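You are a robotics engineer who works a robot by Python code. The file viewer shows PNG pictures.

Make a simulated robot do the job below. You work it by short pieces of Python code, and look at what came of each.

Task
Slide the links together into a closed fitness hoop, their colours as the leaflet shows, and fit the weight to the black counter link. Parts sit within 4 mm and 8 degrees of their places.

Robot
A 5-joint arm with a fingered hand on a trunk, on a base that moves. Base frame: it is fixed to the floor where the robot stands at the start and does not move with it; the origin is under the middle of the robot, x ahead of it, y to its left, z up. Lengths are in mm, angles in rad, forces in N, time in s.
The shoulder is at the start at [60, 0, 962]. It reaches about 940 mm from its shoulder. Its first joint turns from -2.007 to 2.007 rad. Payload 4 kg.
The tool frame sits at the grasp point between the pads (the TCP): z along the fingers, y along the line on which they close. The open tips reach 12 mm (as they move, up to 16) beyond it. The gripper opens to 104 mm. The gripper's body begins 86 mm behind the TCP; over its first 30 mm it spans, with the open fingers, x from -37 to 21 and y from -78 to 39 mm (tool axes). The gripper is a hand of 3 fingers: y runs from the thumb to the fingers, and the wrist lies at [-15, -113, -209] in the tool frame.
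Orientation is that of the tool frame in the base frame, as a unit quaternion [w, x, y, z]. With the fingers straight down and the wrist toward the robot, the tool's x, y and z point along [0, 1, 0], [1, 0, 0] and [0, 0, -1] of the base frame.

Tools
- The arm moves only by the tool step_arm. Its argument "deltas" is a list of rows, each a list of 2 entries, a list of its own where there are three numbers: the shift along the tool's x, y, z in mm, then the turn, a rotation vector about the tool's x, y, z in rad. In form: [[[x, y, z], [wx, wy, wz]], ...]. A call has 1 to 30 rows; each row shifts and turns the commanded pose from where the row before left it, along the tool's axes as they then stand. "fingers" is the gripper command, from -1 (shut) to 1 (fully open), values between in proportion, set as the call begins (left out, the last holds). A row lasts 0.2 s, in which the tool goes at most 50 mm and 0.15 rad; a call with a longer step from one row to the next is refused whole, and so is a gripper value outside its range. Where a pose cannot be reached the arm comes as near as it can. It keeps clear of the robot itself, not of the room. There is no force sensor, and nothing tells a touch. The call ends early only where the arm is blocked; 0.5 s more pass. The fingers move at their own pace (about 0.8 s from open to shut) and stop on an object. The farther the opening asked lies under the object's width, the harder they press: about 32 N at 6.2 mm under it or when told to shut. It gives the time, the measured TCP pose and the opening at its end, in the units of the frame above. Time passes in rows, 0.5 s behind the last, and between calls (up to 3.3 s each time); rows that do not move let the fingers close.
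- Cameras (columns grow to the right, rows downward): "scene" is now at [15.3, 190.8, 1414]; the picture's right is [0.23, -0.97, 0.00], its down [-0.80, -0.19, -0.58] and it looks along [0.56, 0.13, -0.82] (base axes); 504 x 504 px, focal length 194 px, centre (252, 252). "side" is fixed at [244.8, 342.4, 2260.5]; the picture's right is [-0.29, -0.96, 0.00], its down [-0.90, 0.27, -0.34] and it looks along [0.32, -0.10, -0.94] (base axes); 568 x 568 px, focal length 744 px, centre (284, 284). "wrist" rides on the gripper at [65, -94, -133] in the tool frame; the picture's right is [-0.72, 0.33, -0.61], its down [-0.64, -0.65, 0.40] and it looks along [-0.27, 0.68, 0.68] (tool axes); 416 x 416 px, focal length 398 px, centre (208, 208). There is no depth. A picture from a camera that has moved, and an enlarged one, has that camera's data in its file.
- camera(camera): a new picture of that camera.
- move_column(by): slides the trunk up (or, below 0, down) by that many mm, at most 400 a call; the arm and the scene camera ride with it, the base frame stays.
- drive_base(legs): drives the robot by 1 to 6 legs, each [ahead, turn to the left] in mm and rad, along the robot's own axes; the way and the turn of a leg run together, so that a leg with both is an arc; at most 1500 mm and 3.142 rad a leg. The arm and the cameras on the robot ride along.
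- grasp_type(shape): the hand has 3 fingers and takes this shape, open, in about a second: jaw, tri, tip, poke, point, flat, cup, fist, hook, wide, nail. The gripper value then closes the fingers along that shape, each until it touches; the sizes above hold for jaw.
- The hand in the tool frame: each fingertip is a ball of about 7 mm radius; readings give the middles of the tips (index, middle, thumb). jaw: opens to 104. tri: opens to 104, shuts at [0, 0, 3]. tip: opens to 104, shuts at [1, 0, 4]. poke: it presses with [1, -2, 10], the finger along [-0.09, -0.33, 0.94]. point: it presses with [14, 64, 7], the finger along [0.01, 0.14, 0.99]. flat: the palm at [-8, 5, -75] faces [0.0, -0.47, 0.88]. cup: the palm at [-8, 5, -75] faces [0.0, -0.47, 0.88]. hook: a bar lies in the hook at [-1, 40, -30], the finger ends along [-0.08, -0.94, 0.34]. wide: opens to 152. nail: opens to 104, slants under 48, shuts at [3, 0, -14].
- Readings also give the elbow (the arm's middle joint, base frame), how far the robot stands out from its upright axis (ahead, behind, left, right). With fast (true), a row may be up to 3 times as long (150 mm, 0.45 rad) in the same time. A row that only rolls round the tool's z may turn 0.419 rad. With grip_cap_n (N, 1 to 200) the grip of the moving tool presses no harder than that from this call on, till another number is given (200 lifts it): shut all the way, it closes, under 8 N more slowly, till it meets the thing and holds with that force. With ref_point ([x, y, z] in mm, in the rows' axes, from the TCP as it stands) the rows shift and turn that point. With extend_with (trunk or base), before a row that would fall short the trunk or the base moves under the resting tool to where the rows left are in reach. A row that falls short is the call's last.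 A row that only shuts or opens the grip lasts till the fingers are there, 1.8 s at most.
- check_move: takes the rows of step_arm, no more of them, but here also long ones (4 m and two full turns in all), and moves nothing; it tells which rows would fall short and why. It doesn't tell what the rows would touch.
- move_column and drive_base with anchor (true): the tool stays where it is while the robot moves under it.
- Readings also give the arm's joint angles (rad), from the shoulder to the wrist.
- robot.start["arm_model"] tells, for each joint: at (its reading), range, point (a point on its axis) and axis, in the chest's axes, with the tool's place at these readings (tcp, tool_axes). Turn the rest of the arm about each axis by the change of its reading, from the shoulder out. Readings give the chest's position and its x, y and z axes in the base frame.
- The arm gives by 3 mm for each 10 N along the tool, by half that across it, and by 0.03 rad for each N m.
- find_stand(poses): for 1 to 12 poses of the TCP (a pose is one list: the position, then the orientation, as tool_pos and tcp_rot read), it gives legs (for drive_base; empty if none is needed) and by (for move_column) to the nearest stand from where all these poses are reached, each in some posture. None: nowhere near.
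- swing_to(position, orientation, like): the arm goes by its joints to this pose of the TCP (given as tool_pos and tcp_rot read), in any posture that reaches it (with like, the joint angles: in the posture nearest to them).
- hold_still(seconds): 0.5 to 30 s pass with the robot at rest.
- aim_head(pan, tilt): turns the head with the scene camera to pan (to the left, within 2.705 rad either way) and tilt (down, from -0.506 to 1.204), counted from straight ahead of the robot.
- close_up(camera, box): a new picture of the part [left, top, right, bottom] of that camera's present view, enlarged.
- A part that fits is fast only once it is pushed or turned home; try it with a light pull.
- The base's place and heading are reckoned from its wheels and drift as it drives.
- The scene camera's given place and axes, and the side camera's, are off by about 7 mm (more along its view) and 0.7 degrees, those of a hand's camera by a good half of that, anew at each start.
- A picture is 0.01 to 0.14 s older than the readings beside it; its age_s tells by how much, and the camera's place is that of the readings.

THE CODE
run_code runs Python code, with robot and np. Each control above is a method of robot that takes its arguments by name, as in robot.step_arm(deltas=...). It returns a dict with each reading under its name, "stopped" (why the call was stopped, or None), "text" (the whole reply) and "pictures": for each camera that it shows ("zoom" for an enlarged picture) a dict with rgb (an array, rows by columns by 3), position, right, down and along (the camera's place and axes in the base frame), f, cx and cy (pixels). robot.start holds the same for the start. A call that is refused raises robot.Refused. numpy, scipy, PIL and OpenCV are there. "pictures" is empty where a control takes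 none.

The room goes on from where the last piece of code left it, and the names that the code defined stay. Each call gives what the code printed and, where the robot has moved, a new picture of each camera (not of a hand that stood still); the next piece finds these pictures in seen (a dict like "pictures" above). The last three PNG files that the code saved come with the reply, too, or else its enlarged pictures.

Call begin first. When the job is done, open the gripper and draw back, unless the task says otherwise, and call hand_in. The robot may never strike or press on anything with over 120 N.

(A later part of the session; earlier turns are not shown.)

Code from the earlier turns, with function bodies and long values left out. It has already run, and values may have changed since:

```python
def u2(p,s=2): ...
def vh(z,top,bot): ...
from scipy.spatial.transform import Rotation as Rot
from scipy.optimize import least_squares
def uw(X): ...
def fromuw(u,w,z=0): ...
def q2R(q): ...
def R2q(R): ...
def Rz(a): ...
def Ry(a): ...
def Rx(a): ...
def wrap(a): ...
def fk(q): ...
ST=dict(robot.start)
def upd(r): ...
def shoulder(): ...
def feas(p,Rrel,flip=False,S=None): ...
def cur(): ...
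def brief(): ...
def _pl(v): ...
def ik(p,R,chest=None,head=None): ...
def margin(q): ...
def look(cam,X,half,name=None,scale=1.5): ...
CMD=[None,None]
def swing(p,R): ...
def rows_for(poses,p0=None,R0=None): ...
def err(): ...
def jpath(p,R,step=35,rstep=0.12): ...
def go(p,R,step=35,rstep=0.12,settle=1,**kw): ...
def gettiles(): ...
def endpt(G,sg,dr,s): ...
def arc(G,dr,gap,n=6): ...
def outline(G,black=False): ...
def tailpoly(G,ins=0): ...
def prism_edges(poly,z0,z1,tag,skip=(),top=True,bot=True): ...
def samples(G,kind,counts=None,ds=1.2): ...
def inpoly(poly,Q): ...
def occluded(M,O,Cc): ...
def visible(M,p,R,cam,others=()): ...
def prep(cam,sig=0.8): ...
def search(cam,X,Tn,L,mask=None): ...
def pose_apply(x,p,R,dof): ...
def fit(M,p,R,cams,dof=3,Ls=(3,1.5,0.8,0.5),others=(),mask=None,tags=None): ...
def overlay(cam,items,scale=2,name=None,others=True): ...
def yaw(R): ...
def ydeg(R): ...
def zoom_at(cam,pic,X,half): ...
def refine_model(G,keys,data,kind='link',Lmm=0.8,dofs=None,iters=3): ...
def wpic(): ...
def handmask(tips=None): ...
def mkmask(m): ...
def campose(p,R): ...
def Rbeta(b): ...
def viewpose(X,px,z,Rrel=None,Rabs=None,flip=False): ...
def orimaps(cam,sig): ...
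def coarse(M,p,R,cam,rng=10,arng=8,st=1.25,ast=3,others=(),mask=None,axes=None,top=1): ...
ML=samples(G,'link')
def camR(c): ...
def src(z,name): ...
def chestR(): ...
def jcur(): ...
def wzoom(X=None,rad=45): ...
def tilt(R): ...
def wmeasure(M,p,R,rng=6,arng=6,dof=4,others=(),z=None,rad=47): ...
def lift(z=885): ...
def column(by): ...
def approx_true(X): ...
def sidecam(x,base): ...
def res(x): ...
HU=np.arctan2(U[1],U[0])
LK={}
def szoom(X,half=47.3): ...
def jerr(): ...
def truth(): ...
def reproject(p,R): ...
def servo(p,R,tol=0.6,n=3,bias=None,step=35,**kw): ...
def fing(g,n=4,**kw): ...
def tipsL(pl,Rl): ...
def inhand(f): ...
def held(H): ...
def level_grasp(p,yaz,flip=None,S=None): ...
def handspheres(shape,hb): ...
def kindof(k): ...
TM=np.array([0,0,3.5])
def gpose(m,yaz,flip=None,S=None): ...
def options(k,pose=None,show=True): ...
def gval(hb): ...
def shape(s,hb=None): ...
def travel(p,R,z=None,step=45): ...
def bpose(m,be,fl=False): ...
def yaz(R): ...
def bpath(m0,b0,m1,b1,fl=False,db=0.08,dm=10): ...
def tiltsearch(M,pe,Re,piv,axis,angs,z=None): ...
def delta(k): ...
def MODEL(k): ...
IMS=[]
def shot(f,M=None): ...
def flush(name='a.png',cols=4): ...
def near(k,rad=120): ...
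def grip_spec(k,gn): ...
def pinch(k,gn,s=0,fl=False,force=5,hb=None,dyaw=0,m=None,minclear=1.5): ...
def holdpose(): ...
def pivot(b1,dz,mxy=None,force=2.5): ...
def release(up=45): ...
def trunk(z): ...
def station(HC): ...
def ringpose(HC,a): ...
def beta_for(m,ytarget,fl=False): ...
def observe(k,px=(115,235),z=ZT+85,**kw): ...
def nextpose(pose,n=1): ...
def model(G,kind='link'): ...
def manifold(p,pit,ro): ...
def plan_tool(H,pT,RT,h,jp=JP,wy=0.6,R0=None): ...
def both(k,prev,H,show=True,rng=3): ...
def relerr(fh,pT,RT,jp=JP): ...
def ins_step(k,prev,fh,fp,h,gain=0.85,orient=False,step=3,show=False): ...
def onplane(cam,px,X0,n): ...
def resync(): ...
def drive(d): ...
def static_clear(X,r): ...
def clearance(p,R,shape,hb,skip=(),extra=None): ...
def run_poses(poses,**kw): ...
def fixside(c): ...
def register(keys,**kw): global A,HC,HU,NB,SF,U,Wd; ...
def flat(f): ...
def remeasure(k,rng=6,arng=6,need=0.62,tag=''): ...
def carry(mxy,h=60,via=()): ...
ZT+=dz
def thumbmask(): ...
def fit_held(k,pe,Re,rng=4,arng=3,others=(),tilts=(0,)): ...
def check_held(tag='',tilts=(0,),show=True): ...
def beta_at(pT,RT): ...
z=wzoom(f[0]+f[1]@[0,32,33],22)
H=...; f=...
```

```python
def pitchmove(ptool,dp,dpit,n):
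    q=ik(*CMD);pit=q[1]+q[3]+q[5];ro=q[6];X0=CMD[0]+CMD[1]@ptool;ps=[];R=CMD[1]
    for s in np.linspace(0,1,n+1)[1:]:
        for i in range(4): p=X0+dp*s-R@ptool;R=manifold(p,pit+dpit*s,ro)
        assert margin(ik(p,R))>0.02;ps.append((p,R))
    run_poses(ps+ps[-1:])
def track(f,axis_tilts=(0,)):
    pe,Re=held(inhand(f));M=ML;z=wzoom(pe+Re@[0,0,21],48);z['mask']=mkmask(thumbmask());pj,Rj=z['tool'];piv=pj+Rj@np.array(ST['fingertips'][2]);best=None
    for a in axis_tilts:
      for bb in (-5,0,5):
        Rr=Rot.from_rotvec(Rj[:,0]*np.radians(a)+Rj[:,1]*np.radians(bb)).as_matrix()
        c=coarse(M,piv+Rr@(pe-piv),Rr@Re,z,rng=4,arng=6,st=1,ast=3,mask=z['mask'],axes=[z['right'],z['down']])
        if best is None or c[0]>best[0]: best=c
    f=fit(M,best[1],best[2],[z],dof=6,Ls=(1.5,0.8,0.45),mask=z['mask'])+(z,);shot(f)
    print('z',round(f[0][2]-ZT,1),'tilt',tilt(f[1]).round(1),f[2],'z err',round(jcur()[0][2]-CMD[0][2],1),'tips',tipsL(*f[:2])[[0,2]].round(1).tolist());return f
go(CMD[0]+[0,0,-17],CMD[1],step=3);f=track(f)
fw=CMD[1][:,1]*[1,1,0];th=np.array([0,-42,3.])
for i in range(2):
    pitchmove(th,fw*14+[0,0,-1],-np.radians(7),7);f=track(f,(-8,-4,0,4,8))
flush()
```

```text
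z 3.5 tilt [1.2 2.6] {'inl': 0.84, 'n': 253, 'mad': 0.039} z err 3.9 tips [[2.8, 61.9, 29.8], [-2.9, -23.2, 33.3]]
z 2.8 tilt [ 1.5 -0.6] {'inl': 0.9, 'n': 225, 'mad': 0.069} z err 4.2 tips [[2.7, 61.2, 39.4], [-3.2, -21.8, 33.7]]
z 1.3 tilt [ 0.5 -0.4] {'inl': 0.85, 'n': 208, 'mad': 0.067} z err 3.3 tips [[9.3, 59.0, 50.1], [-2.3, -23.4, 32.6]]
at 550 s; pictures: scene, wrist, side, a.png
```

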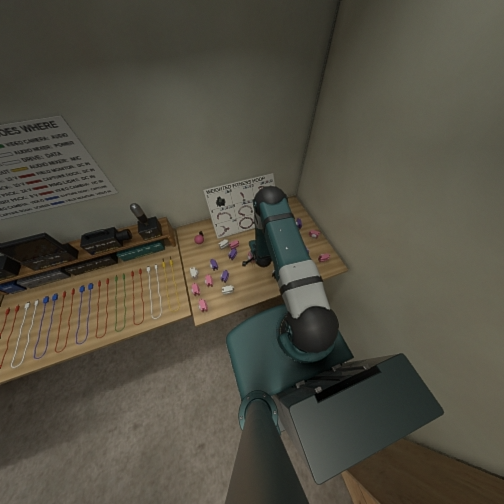

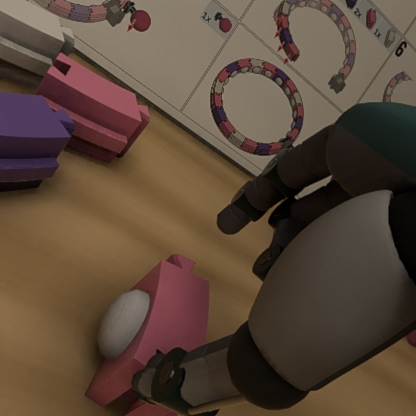

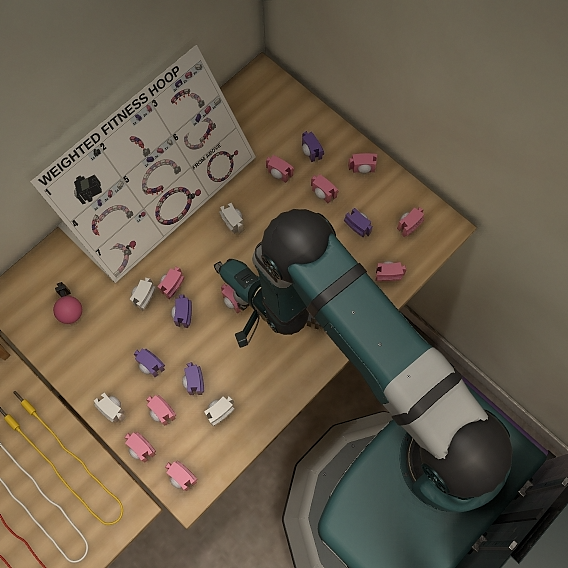

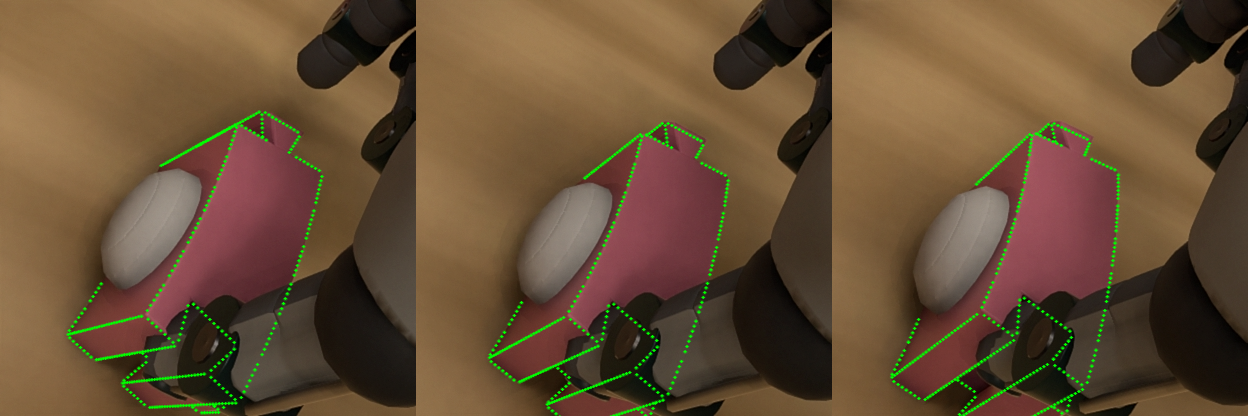

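```python
pitchmove(th,fw*12,-np.radians(9),8);f=track(f,(-10,-5,0,5,10))
hb=42
for hb2 in (36,30,25,20,16):
    d=CMD[1]@[0,-(hb-hb2),0];p=CMD[0]+d
    run_poses([(p,reproject(p,CMD[1]))]*6,fingers=gval(hb2),grip_cap_n=7);hb=hb2
    pe,Re=f[:2];z=wzoom(pe+Re@[0,0,21],48);z['mask']=mkmask(handmask());c=coarse(ML,pe,Re,z,rng=6,arng=9,mask=z['mask']);f=fit(ML,c[1],c[2],[z],dof=6,Ls=(2,1.2,0.6),mask=z['mask'])+(z,);shot(f)
    print(hb,'z',round(f[0][2]-ZT,1),'tilt',tilt(f[1]).round(1),f[2],'tips',tipsL(*f[:2])[[0,2]].round(1).tolist())
    if f[2]['inl']<0.6: break
flush(cols=3)
```

```text
z 3.3 tilt [ 2.9 -0.8] {'inl': 0.89, 'n': 198, 'mad': 0.075} z err 3.3 tips [[9.3, 55.8, 58.4], [-2.4, -24.0, 31.3]]
36 z 9.2 tilt [16.1 -2.8] {'inl': 0.92, 'n': 193, 'mad': 0.059} tips [[12.4, 47.6, 37.3], [-4.0, -23.9, 29.9]]
30 z 9.1 tilt [16.8 -2.9] {'inl': 0.96, 'n': 198, 'mad': 0.046} tips [[12.0, 35.3, 34.1], [-2.7, -24.4, 30.0]]
25 z 9.0 tilt [17.7 -3.1] {'inl': 0.96, 'n': 190, 'mad': 0.054} tips [[10.1, 32.4, 33.4], [-3.5, -24.0, 29.8]]
20 z 9.7 tilt [18.2 -3.2] {'inl': 0.96, 'n': 192, 'mad': 0.054} tips [[9.6, 31.7, 33.0], [-3.0, -22.8, 28.9]]
16 z 10.1 tilt [17.6 -3. ] {'inl': 0.96, 'n': 168, 'mad': 0.051} tips [[9.7, 31.7, 33.5], [-3.0, -23.4, 28.2]]
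at 559 s; pictures: scene, wrist, side, a.png
```

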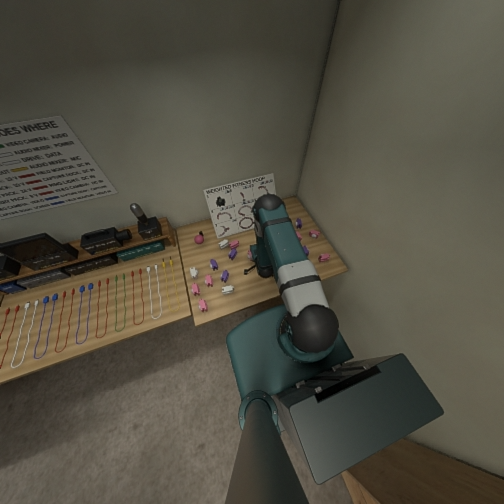

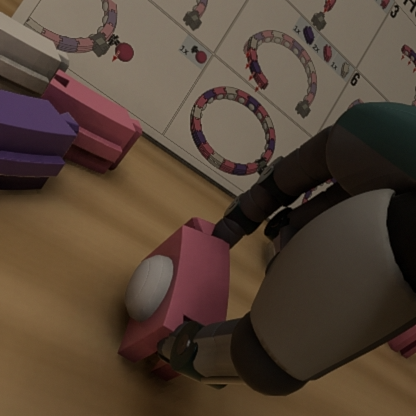

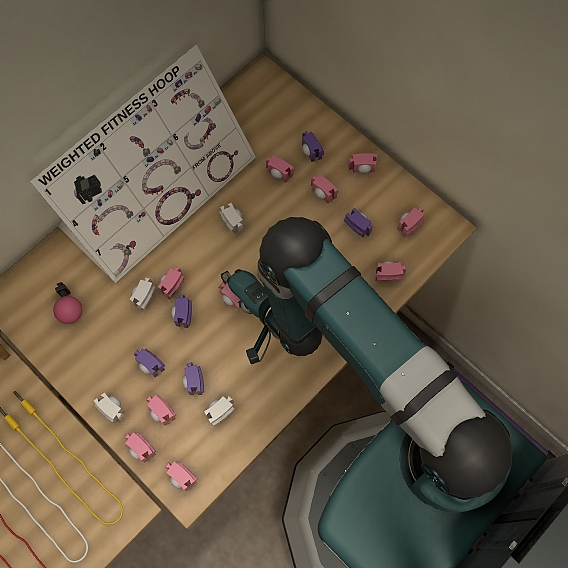

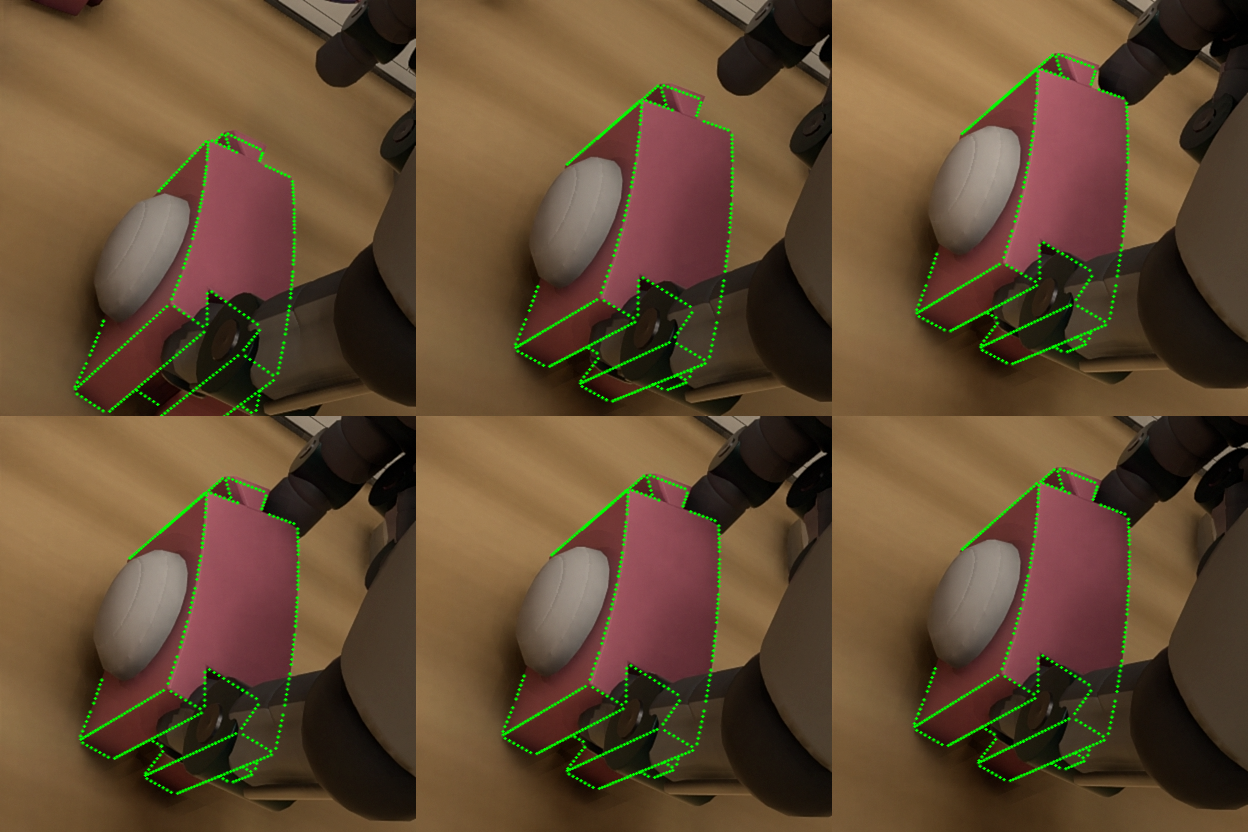

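```python
def track2(f,tl=(-20,-15,-10,-5,0,5)):
    pj,Rj=jcur();th=pj+Rj@np.array(ST['fingertips'][2]);pe,Re=f[:2];pe=th-Re@THL
    z=wzoom(pe+Re@[0,0,21],48);z['mask']=mkmask(handmask());best=None
    for a in tl:
        R2=Re@Rx(np.radians(a));c=coarse(ML,th-R2@THL,R2,z,rng=4,arng=12,st=1,ast=4,mask=z['mask'],axes=[z['right'],z['down']])
        if best is None or c[0]>best[0]: best=c
    f=fit(ML,best[1],best[2],[z],dof=6,Ls=(2,1.2,0.6,0.45),mask=z['mask'])+(z,);shot(f)
    print('z',round(f[0][2]-ZT,1),'tilt',tilt(f[1]).round(1),f[2],'z err',round(jcur()[0][2]-CMD[0][2],1),'tips',tipsL(*f[:2])[[0,2]].round(1).tolist());return f
THL=np.array([-3,-23.4,28.5])
def thumbz(): pj,Rj=jcur();return (pj+Rj@np.array(ST['fingertips'][2]))[2]-ZT
z0=thumbz();print(z0)
go(CMD[0]+[0,0,14],CMD[1],step=5);fing(gval(41),n=6,grip_cap_n=200)
p=CMD[0]-fw*55;go(p,reproject(p,CMD[1]),step=12)
go(CMD[0]+[0,0,z0-thumbz()-0.5],CMD[1],step=3);f=track2(f,(-10,-5,0,5,10))
p=CMD[0]+fw*22;go(p,reproject(p,CMD[1]),step=3);f=track2(f);print(thumbz())
flush(cols=3)
```

```text
29.619441471855453
z 6.8 tilt [10. -2.] {'inl': 0.86, 'n': 191, 'mad': 0.067} z err 4.1 tips [[16.6, 55.4, 44.7], [-2.7, -22.2, 28.5]]
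z 7.9 tilt [13.  -2.4] {'inl': 0.94, 'n': 218, 'mad': 0.05} z err 2.5 tips [[28.1, 52.4, 39.7], [-1.5, -23.7, 26.8]]
28.641239662910607
at 568 s; pictures: scene, wrist, side, a.png
```

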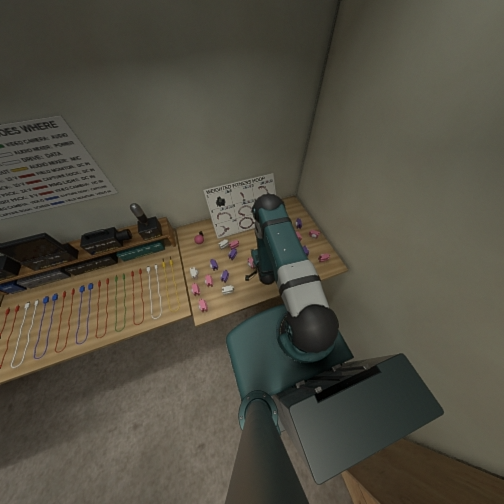

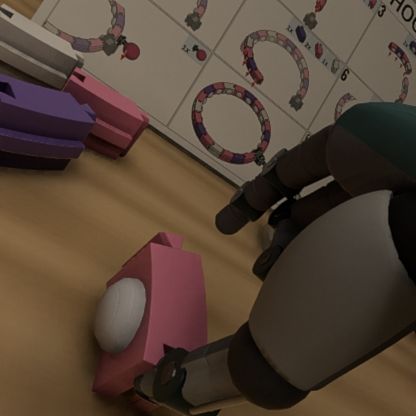

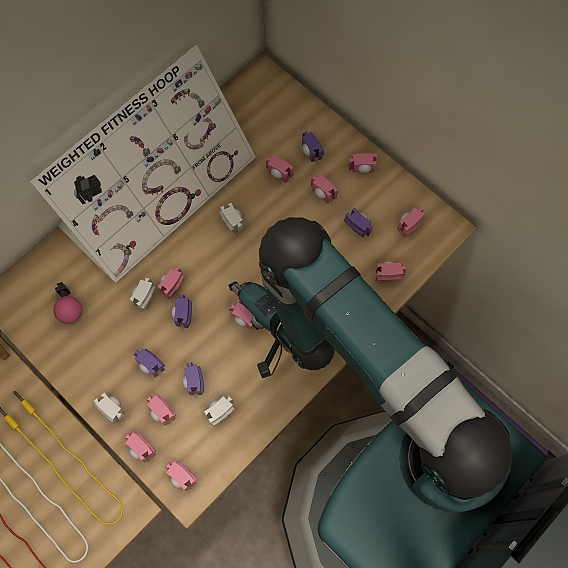

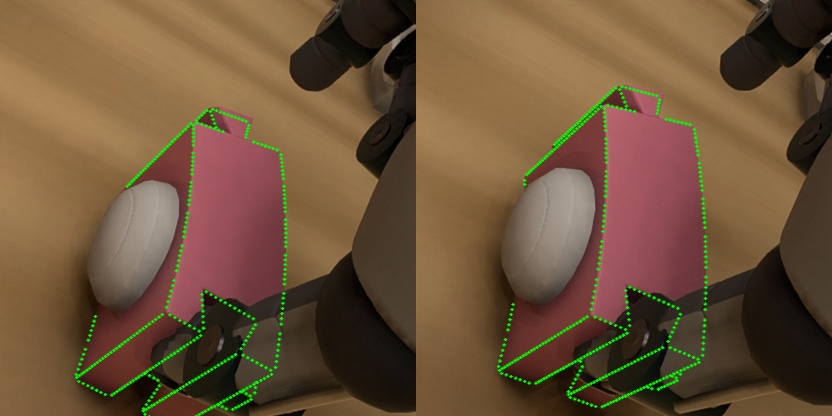

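```python
def rollmove(ptool,dp,dpit,dro,n):
    q=ik(*CMD);pit=q[1]+q[3]+q[5];ro=q[6];X0=CMD[0]+CMD[1]@ptool;ps=[];R=CMD[1]
    for s in np.linspace(0,1,n+1)[1:]:
        for i in range(4): p=X0+dp*s-R@ptool;R=manifold(p,pit+dpit*s,ro+dro*s)
        assert margin(ik(p,R))>0.02;ps.append((p,R))
    run_poses(ps+ps[-1:])
def track3(f,tl=(-8,-4,0,4,8)):
    pe,Re=held(inhand(f));return track2((pe,Re),tl)
THL=tipsL(*f[:2])[2]
go(CMD[0]+[0,0,14],CMD[1],step=5);f=track3(f)
def level(f,want):
    H=inhand(f);q=ik(*CMD);x0=[q[1]+q[3]+q[5],q[6]]
    s=least_squares(lambda x:tilt(manifold(CMD[0],*x)@H[1])-want,x0);print('turn',np.degrees(s.x-x0));return s.x-x0
d=level(f,np.array([0,2.5]));rollmove(th,-fw*35,d[0],d[1],6);f=track3(f)
print(uw(f[0]),ydeg(f[1]),np.degrees(yaz(CMD[1])-HU),np.degrees(np.arcsin(CMD[1][2,1])))
flush(cols=3)
```

```text
z 20.2 tilt [12.6 -2.3] {'inl': 0.95, 'n': 222, 'mad': 0.045} z err 1.4 tips [[28.1, 52.6, 40.8], [-1.4, -23.5, 27.1]]
turn [13.396  1.703]
z 13.7 tilt [0.4 2.9] {'inl': 0.89, 'n': 217, 'mad': 0.051} z err 0.8 tips [[28.5, 52.6, 40.7], [-2.8, -23.7, 27.7]]
[363.194 180.806] 8.45 77.8472364453318 9.40441676152241
at 571 s; pictures: scene, wrist, side, a.png
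```

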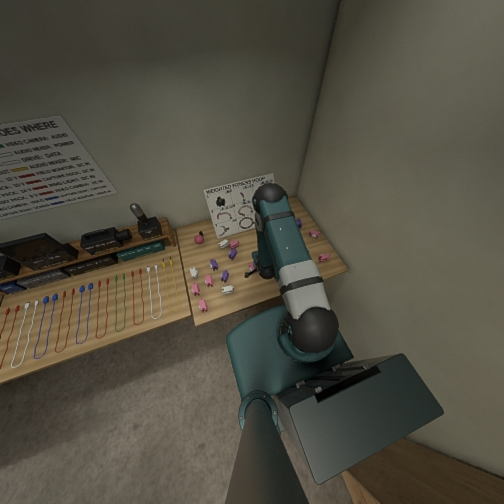

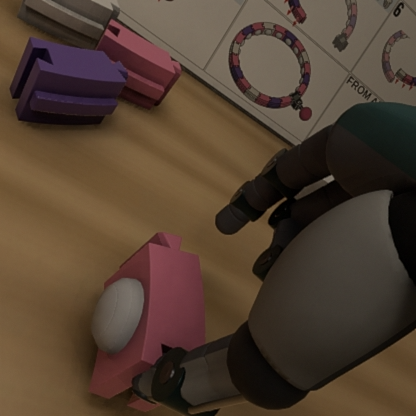

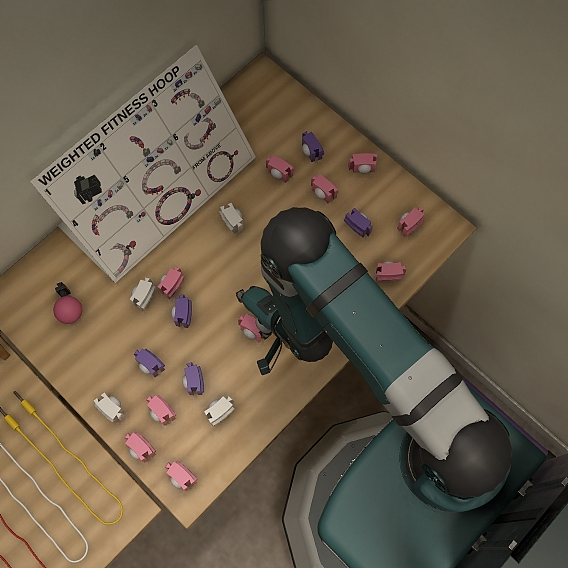

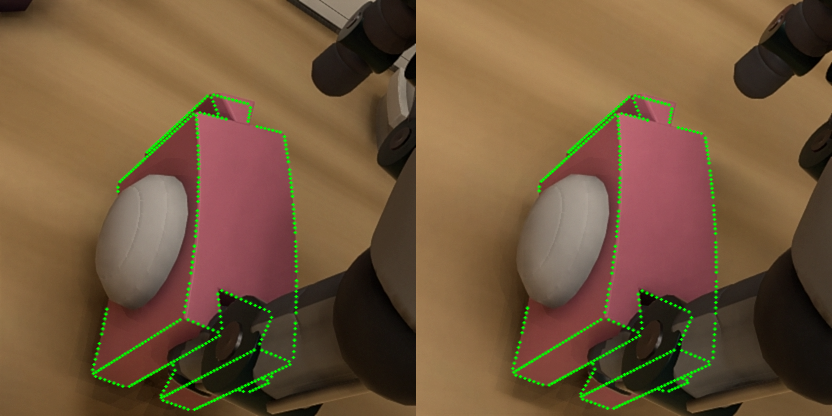

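```python
go(CMD[0]+[0,0,-12.3],CMD[1],step=3);f=track3(f)
for i in range(3):
    t=f[1][:,1]*[1,1,0];d=t*14+Rz(np.pi/2)@t*3
    rollmove(th,d+[0,0,-0.5],-np.radians(5),np.radians(1),7);f=track3(f,(-10,-6,-3,0,3))
    if tilt(f[1])[0]>6: break
flush(cols=4)
```

```text
z 2.5 tilt [0.7 2.6] {'inl': 0.89, 'n': 211, 'mad': 0.052} z err 1.8 tips [[28.2, 52.0, 40.1], [-3.2, -24.3, 27.6]]
z 6.3 tilt [7.3 1.9] {'inl': 0.95, 'n': 206, 'mad': 0.044} z err 1.9 tips [[27.8, 52.5, 36.8], [-2.8, -24.5, 26.6]]
at 574 s; pictures: scene, wrist, side, a.png
```

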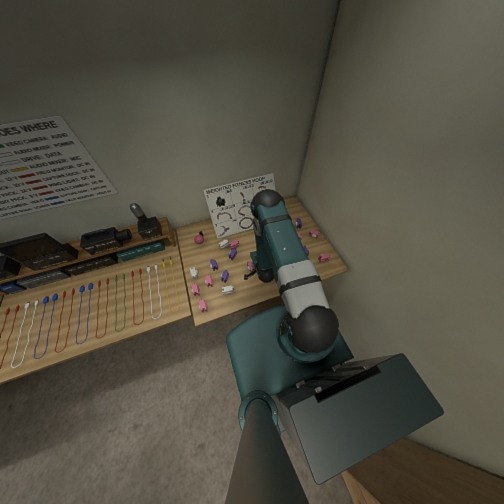

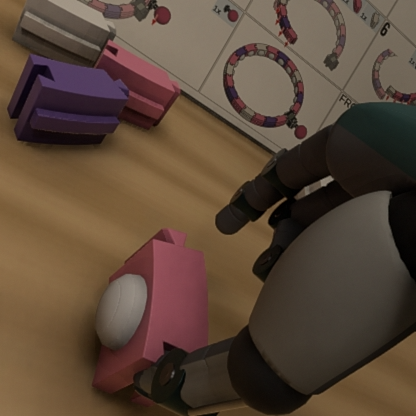

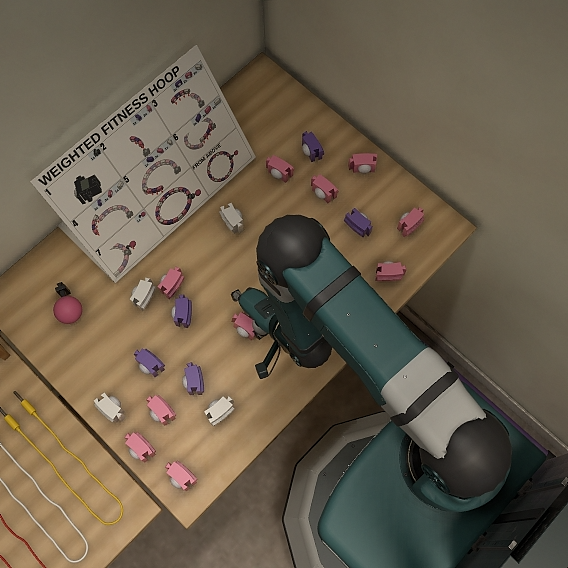

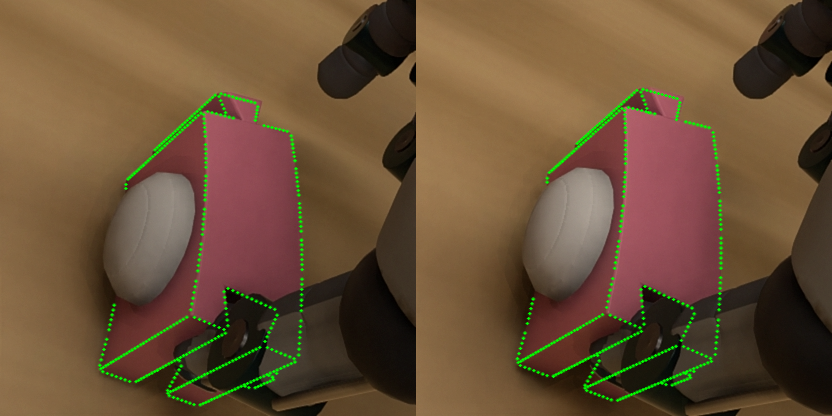

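```python
def trackg(f,tl=(-6,-3,0,3,6),yl=(-8,-4,0,4,8),rl=(0,),world=False):
    global THL
    pj,Rj=jcur();tp=pj+Rj@np.array(ST['fingertips'][2]);Re=f[1] if world else held(inhand(f))[1];pe=tp-Re@THL
    z=wzoom(pe+Re@[0,0,21],48);z['mask']=mkmask(thumbmask());best=None
    for a in tl:
      for y in yl:
       for r_ in rl:
        R2=Re@Rx(np.radians(a))@Rz(np.radians(y))@Ry(np.radians(r_));c=coarse(ML,tp-R2@THL,R2,z,rng=4,arng=0,st=1,mask=z['mask'],axes=[z['right'],z['down']])
        if best is None or c[0]>best[0]: best=c
    f=fit(ML,best[1],best[2],[z],dof=6,Ls=(2,1.2,0.6,0.45),mask=z['mask'])+(z,);shot(f);tp=tipsL(*f[:2])
    if f[2]['inl']>0.75: THL=tp[2]
    low=(ML['P']@f[1].T+f[0])[:,2].min()-ZT;d=tp[0]-tp[2]
    print('low',round(low,1),'pitch',round(np.degrees(np.arcsin(f[1][2,1])),1),'roll',round(np.degrees(np.arcsin(f[1][2,0])),1),'rel pitch',round(np.degrees(np.arcsin(d[2]/np.linalg.norm(d))),1),'rel yaw',round(np.degrees(np.arctan2(d[0],d[1])),1),f[2],'zerr',round(jcur()[0][2]-CMD[0][2],1),tp[[0,2]].round(1).tolist())
    return f,low
go(CMD[0]+[0,0,60],CMD[1],step=10)
for hb in (37,33): fing(gval(hb),n=6,grip_cap_n=5)
f,low=trackg(f,(-3,0,3,6,9))
th=np.array([0,-33,3.]);H=inhand(f);q=ik(*CMD);x0=np.array([q[1]+q[3]+q[5],q[6]])
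def rr(x): R=manifold(CMD[0],*x)@H[1];return [R[2,0],R[2,1]+np.sin(np.radians(55))]
s=least_squares(rr,x0+[0.9,0]);d=s.x-x0;print(np.degrees(d),s.fun)
rollmove(th,fw*25,d[0],d[1],14);f,low=trackg(f)
pj,Rj=jcur();print('index low',(pj+Rj@np.array(ST['fingertips'][0]))[2]-ZT-7.5,clearance(pj,Rj,'tip',33,skip=('P7',)),uw(f[0]))
flush()
```

```text
low 63.5 pitch 8.3 roll 1.9 rel pitch 5.0 rel yaw 21.3 {'inl': 0.97, 'n': 235, 'mad': 0.049} zerr 1.8 [[21.5, 37.9, 33.3], [-2.5, -23.4, 27.6]]
[67.243 46.691] [0. 0.]
low 30.4 pitch -56.3 roll -0.4 rel pitch 6.2 rel yaw 21.6 {'inl': 0.91, 'n': 239, 'mad': 0.054} zerr 2.5 [[21.8, 37.6, 35.4], [-2.3, -23.5, 28.3]]
index low 37.99465344228145 (37.5, 'table') [364.159 194.793]
at 583 s; pictures: scene, wrist, side, a.png
```

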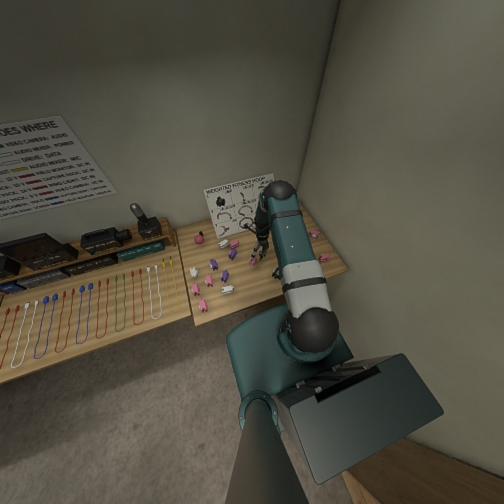

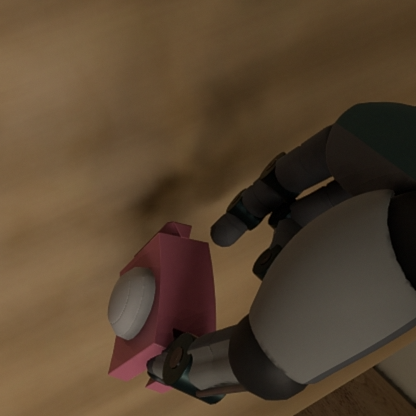

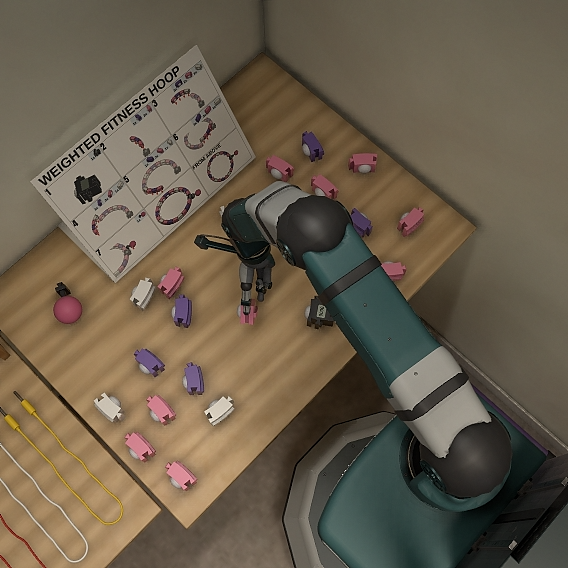

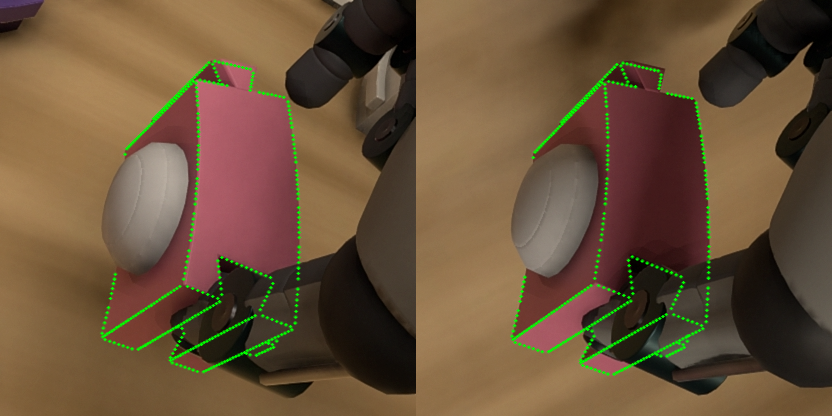

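```python
go(CMD[0]+[0,0,-27],CMD[1],step=5);go(CMD[0]+[0,0,-3.5],CMD[1],step=1.5);f,low=trackg(f)
CORN=np.array([-3.2,33.5,2.5])
def plantstep(f,dpitch,dyaw,push=1.0,down=0.3):
    pj,Rj=f[3]['tool'];Hr=Rj.T@f[1];v=CORN-THL;vw=f[1]@v;vw/=np.linalg.norm(vw)
    Hn=Hr@Rx(-np.radians(dpitch))@Rz(-np.radians(dyaw));vt=Hn@v;vt/=np.linalg.norm(vt)
    q=ik(*CMD);x0=np.array([q[1]+q[3]+q[5],q[6]]);dR=Rj@CMD[1].T
    s=least_squares(lambda x:dR@manifold(CMD[0],*x)@vt-vw,x0);d=s.x-x0;t=f[1][:,1]*[1,1,0];t/=np.linalg.norm(t)
    print('turn',np.degrees(d).round(1));rollmove(th,t*push+[0,0,-down],d[0],d[1],5)
    return trackg(f,tl=(-8,-4,0,4,8),yl=(-8,-4,0,4,8),rl=(-4,0,4))
for i in range(2):
    f,low=plantstep(f,6,6)
flush()
```

```text
low 3.2 pitch -55.7 roll -0.5 rel pitch 6.4 rel yaw 20.7 {'inl': 0.91, 'n': 233, 'mad': 0.057} zerr 2.6 [[22.0, 40.9, 34.1], [-2.2, -23.2, 26.4]]
turn [-8.  -2.2]
low 3.4 pitch -48.8 roll -2.6 rel pitch 4.8 rel yaw 18.1 {'inl': 0.93, 'n': 231, 'mad': 0.056} zerr 3.2 [[17.3, 39.7, 32.7], [-3.2, -23.0, 27.2]]
turn [-7.9 -2.5]
low 2.5 pitch -41.4 roll -8.8 rel pitch 4.7 rel yaw 19.0 {'inl': 0.92, 'n': 235, 'mad': 0.067} zerr 0.1 [[19.0, 39.2, 33.1], [-2.4, -23.1, 27.7]]
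at 590 s; pictures: scene, wrist, side, a.png
```

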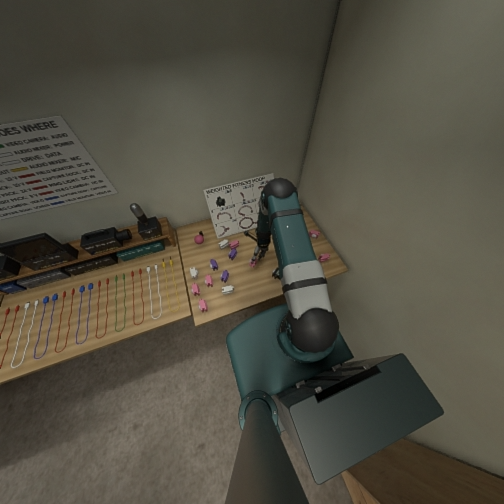

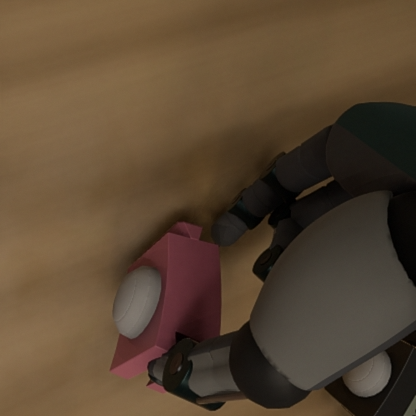

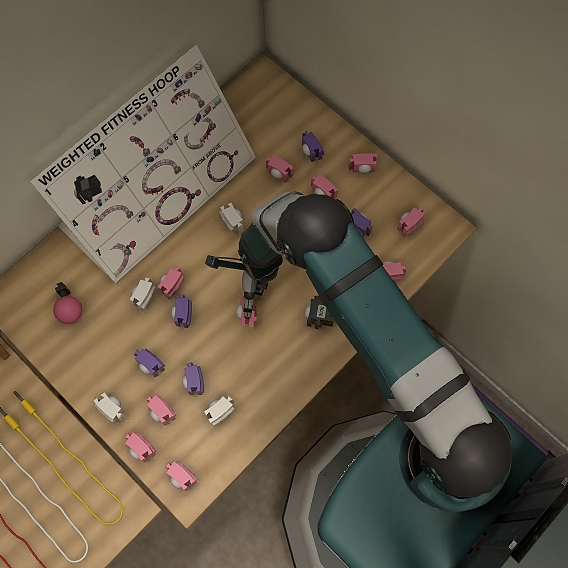

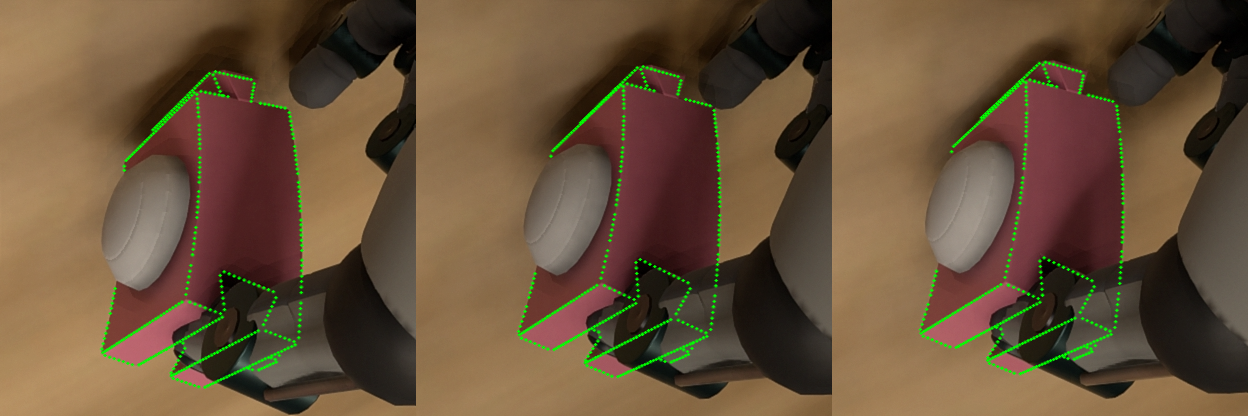

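```python
go(CMD[0]+[0,0,20],CMD[1],step=6)
d=level(f,np.array([0,0]));rollmove(th,np.array([0,0,-15.])+(fromuw(385,215)-f[0])*[1,1,0],d[0],d[1],14);f,low=trackg(f)
go(CMD[0]+[0,0,12-low],CMD[1],step=8)
for hb in (28,24,20,17,14):
    fing(gval(hb),n=7,grip_cap_n=7.5);f,low=trackg(f,tl=(-6,0,6),yl=(-3,1,5,9,13),rl=(-5,0,5))
    if f[2]['inl']<0.7: break
flush(cols=3)
```

```text
turn [-42.709 -43.416]
low 34.7 pitch -1.0 roll -0.2 rel pitch 6.4 rel yaw 19.0 {'inl': 0.86, 'n': 234, 'mad': 0.059} zerr -0.0 [[18.8, 38.5, 34.5], [-2.4, -23.4, 27.2]]
low 12.6 pitch 2.6 roll 1.2 rel pitch 3.6 rel yaw 22.0 {'inl': 0.86, 'n': 224, 'mad': 0.044} zerr -1.0 [[17.1, 25.5, 30.0], [-2.6, -23.1, 26.8]]
low 12.7 pitch 2.2 roll 1.1 rel pitch 2.8 rel yaw 22.0 {'inl': 0.9, 'n': 223, 'mad': 0.048} zerr -1.0 [[16.6, 24.6, 29.3], [-2.7, -23.2, 26.7]]
low 12.7 pitch 2.2 roll 1.1 rel pitch 2.9 rel yaw 22.0 {'inl': 0.89, 'n': 224, 'mad': 0.045} zerr -1.0 [[16.6, 24.6, 29.3], [-2.7, -23.2, 26.7]]
low 12.7 pitch 2.2 roll 1.1 rel pitch 2.8 rel yaw 22.0 {'inl': 0.88, 'n': 223, 'mad': 0.042} zerr -1.0 [[16.6, 24.6, 29.3], [-2.7, -23.2, 26.7]]
low 12.7 pitch 2.2 roll 1.1 rel pitch 2.8 rel yaw 22.0 {'inl': 0.88, 'n': 223, 'mad': 0.043} zerr -1.0 [[16.6, 24.6, 29.3], [-2.7, -23.2, 26.7]]
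at 605 s; pictures: scene, wrist, side, a.png
```

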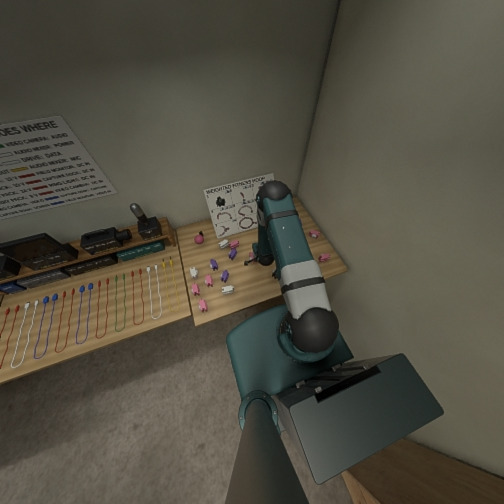

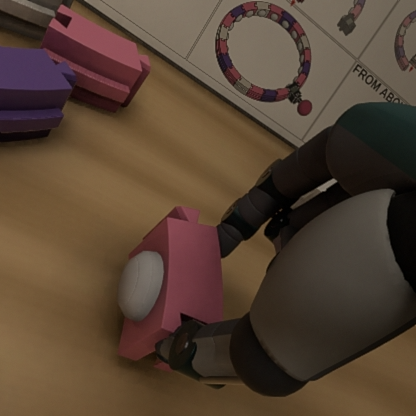

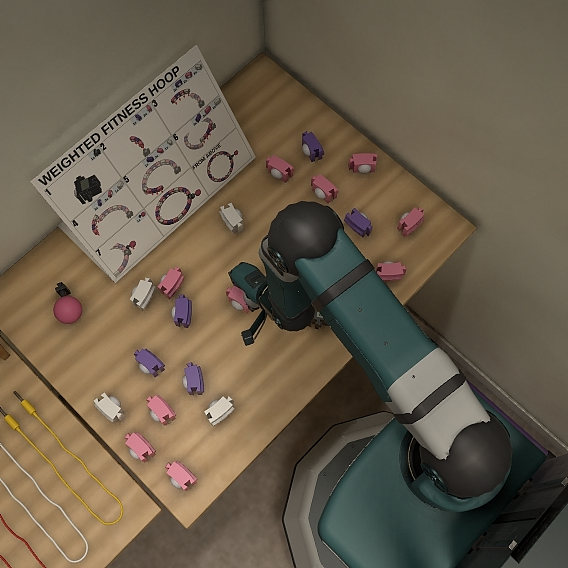

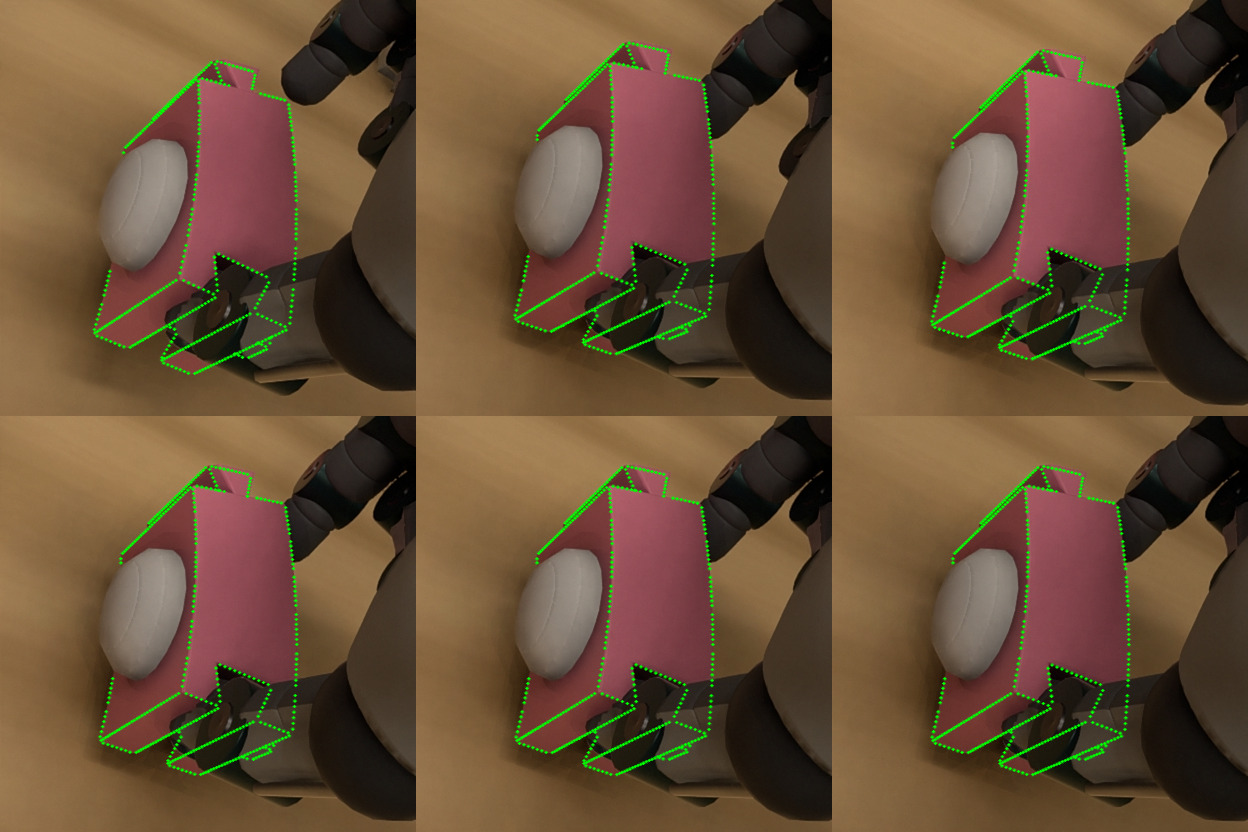

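```python
for F in (12,18,26):
    fing(gval(14),n=6,grip_cap_n=F);f,low=trackg(f,tl=(-6,0,6),yl=(-3,1,5,10,15,20,25),rl=(-5,0,5))
    if f[2]['inl']<0.7 or np.linalg.norm(np.subtract(*np.array(ST['fingertips'])[[0,2]]))<38: break
print(ST['fingertips'])
flush(cols=3)
```

```text
low 12.9 pitch 2.4 roll 0.8 rel pitch 3.4 rel yaw 22.5 {'inl': 0.87, 'n': 224, 'mad': 0.039} zerr -1.0 [[17.2, 24.1, 29.6], [-2.5, -23.5, 26.6]]
low 12.8 pitch 2.4 roll 0.8 rel pitch 3.7 rel yaw 22.9 {'inl': 0.89, 'n': 224, 'mad': 0.042} zerr -1.0 [[17.5, 24.1, 30.0], [-2.7, -23.6, 26.7]]
low 12.9 pitch 2.5 roll 0.7 rel pitch 1.8 rel yaw 23.2 {'inl': 0.87, 'n': 230, 'mad': 0.045} zerr -1.0 [[17.7, 23.6, 30.0], [-2.7, -23.9, 28.4]]
[[-1.3, 25.0, 3.1], [-9.4, -2.0, -57.6], [1.0, -26.6, 1.9]]
at 609 s; pictures: scene, wrist, side, a.png
```

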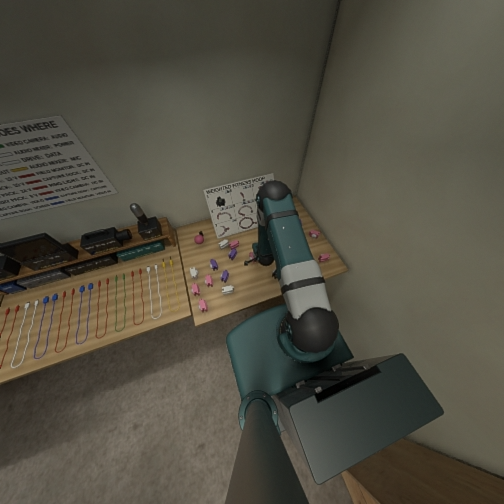

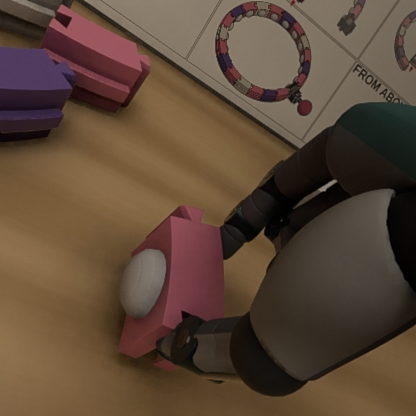

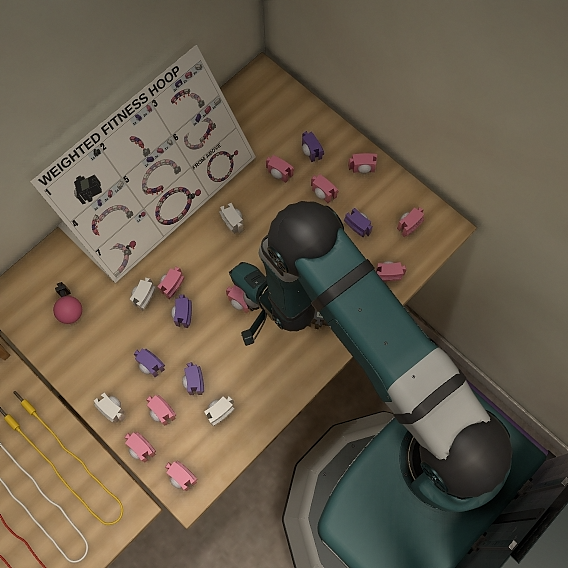

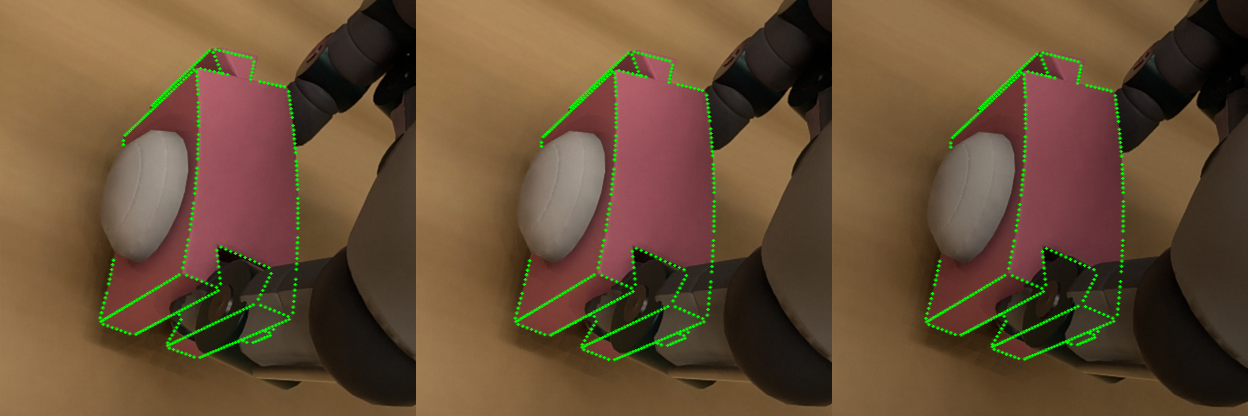

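```python
def gap(): t=np.array(ST['fingertips']);return np.linalg.norm(t[0]-t[2])
for i in range(5):
    d0=gap();fing(gval(d0/2+3),n=3,grip_cap_n=12);fing(gval(d0/2-6),n=4,grip_cap_n=12)
    f,low=trackg(f,tl=(-6,0,6),yl=(-3,1,5,10,15,20),rl=(-5,0,5));print('   gap',round(gap(),1))
    if f[2]['inl']<0.7 or gap()<33: break
flush(cols=3)
```

```text
low 12.4 pitch 1.9 roll 1.1 rel pitch 1.6 rel yaw 21.7 {'inl': 0.88, 'n': 232, 'mad': 0.047} zerr -1.0 [[17.1, 24.4, 29.0], [-2.0, -23.5, 27.6]]
   gap 51.5
low 12.4 pitch 1.7 roll 0.9 rel pitch 3.2 rel yaw 23.7 {'inl': 0.9, 'n': 222, 'mad': 0.051} zerr -1.0 [[18.3, 24.1, 30.5], [-3.1, -24.9, 27.5]]
   gap 53.5
low 12.9 pitch 0.7 roll 0.8 rel pitch 4.7 rel yaw 27.0 {'inl': 0.86, 'n': 234, 'mad': 0.039} zerr -1.0 [[17.2, 12.9, 31.4], [-2.1, -24.8, 27.9]]
   gap 42.5
low 11.9 pitch 1.3 roll 2.1 rel pitch 2.1 rel yaw 24.7 {'inl': 0.9, 'n': 231, 'mad': 0.052} zerr -1.0 [[19.2, 23.2, 30.1], [-2.3, -23.4, 28.2]]
   gap 51.3
low 12.4 pitch 2.2 roll 1.7 rel pitch 1.8 rel yaw 22.8 {'inl': 0.86, 'n': 225, 'mad': 0.043} zerr -1.0 [[17.9, 23.5, 28.2], [-1.9, -23.6, 26.7]]
   gap 51.1
at 624 s; pictures: scene, wrist, side, a.png
```

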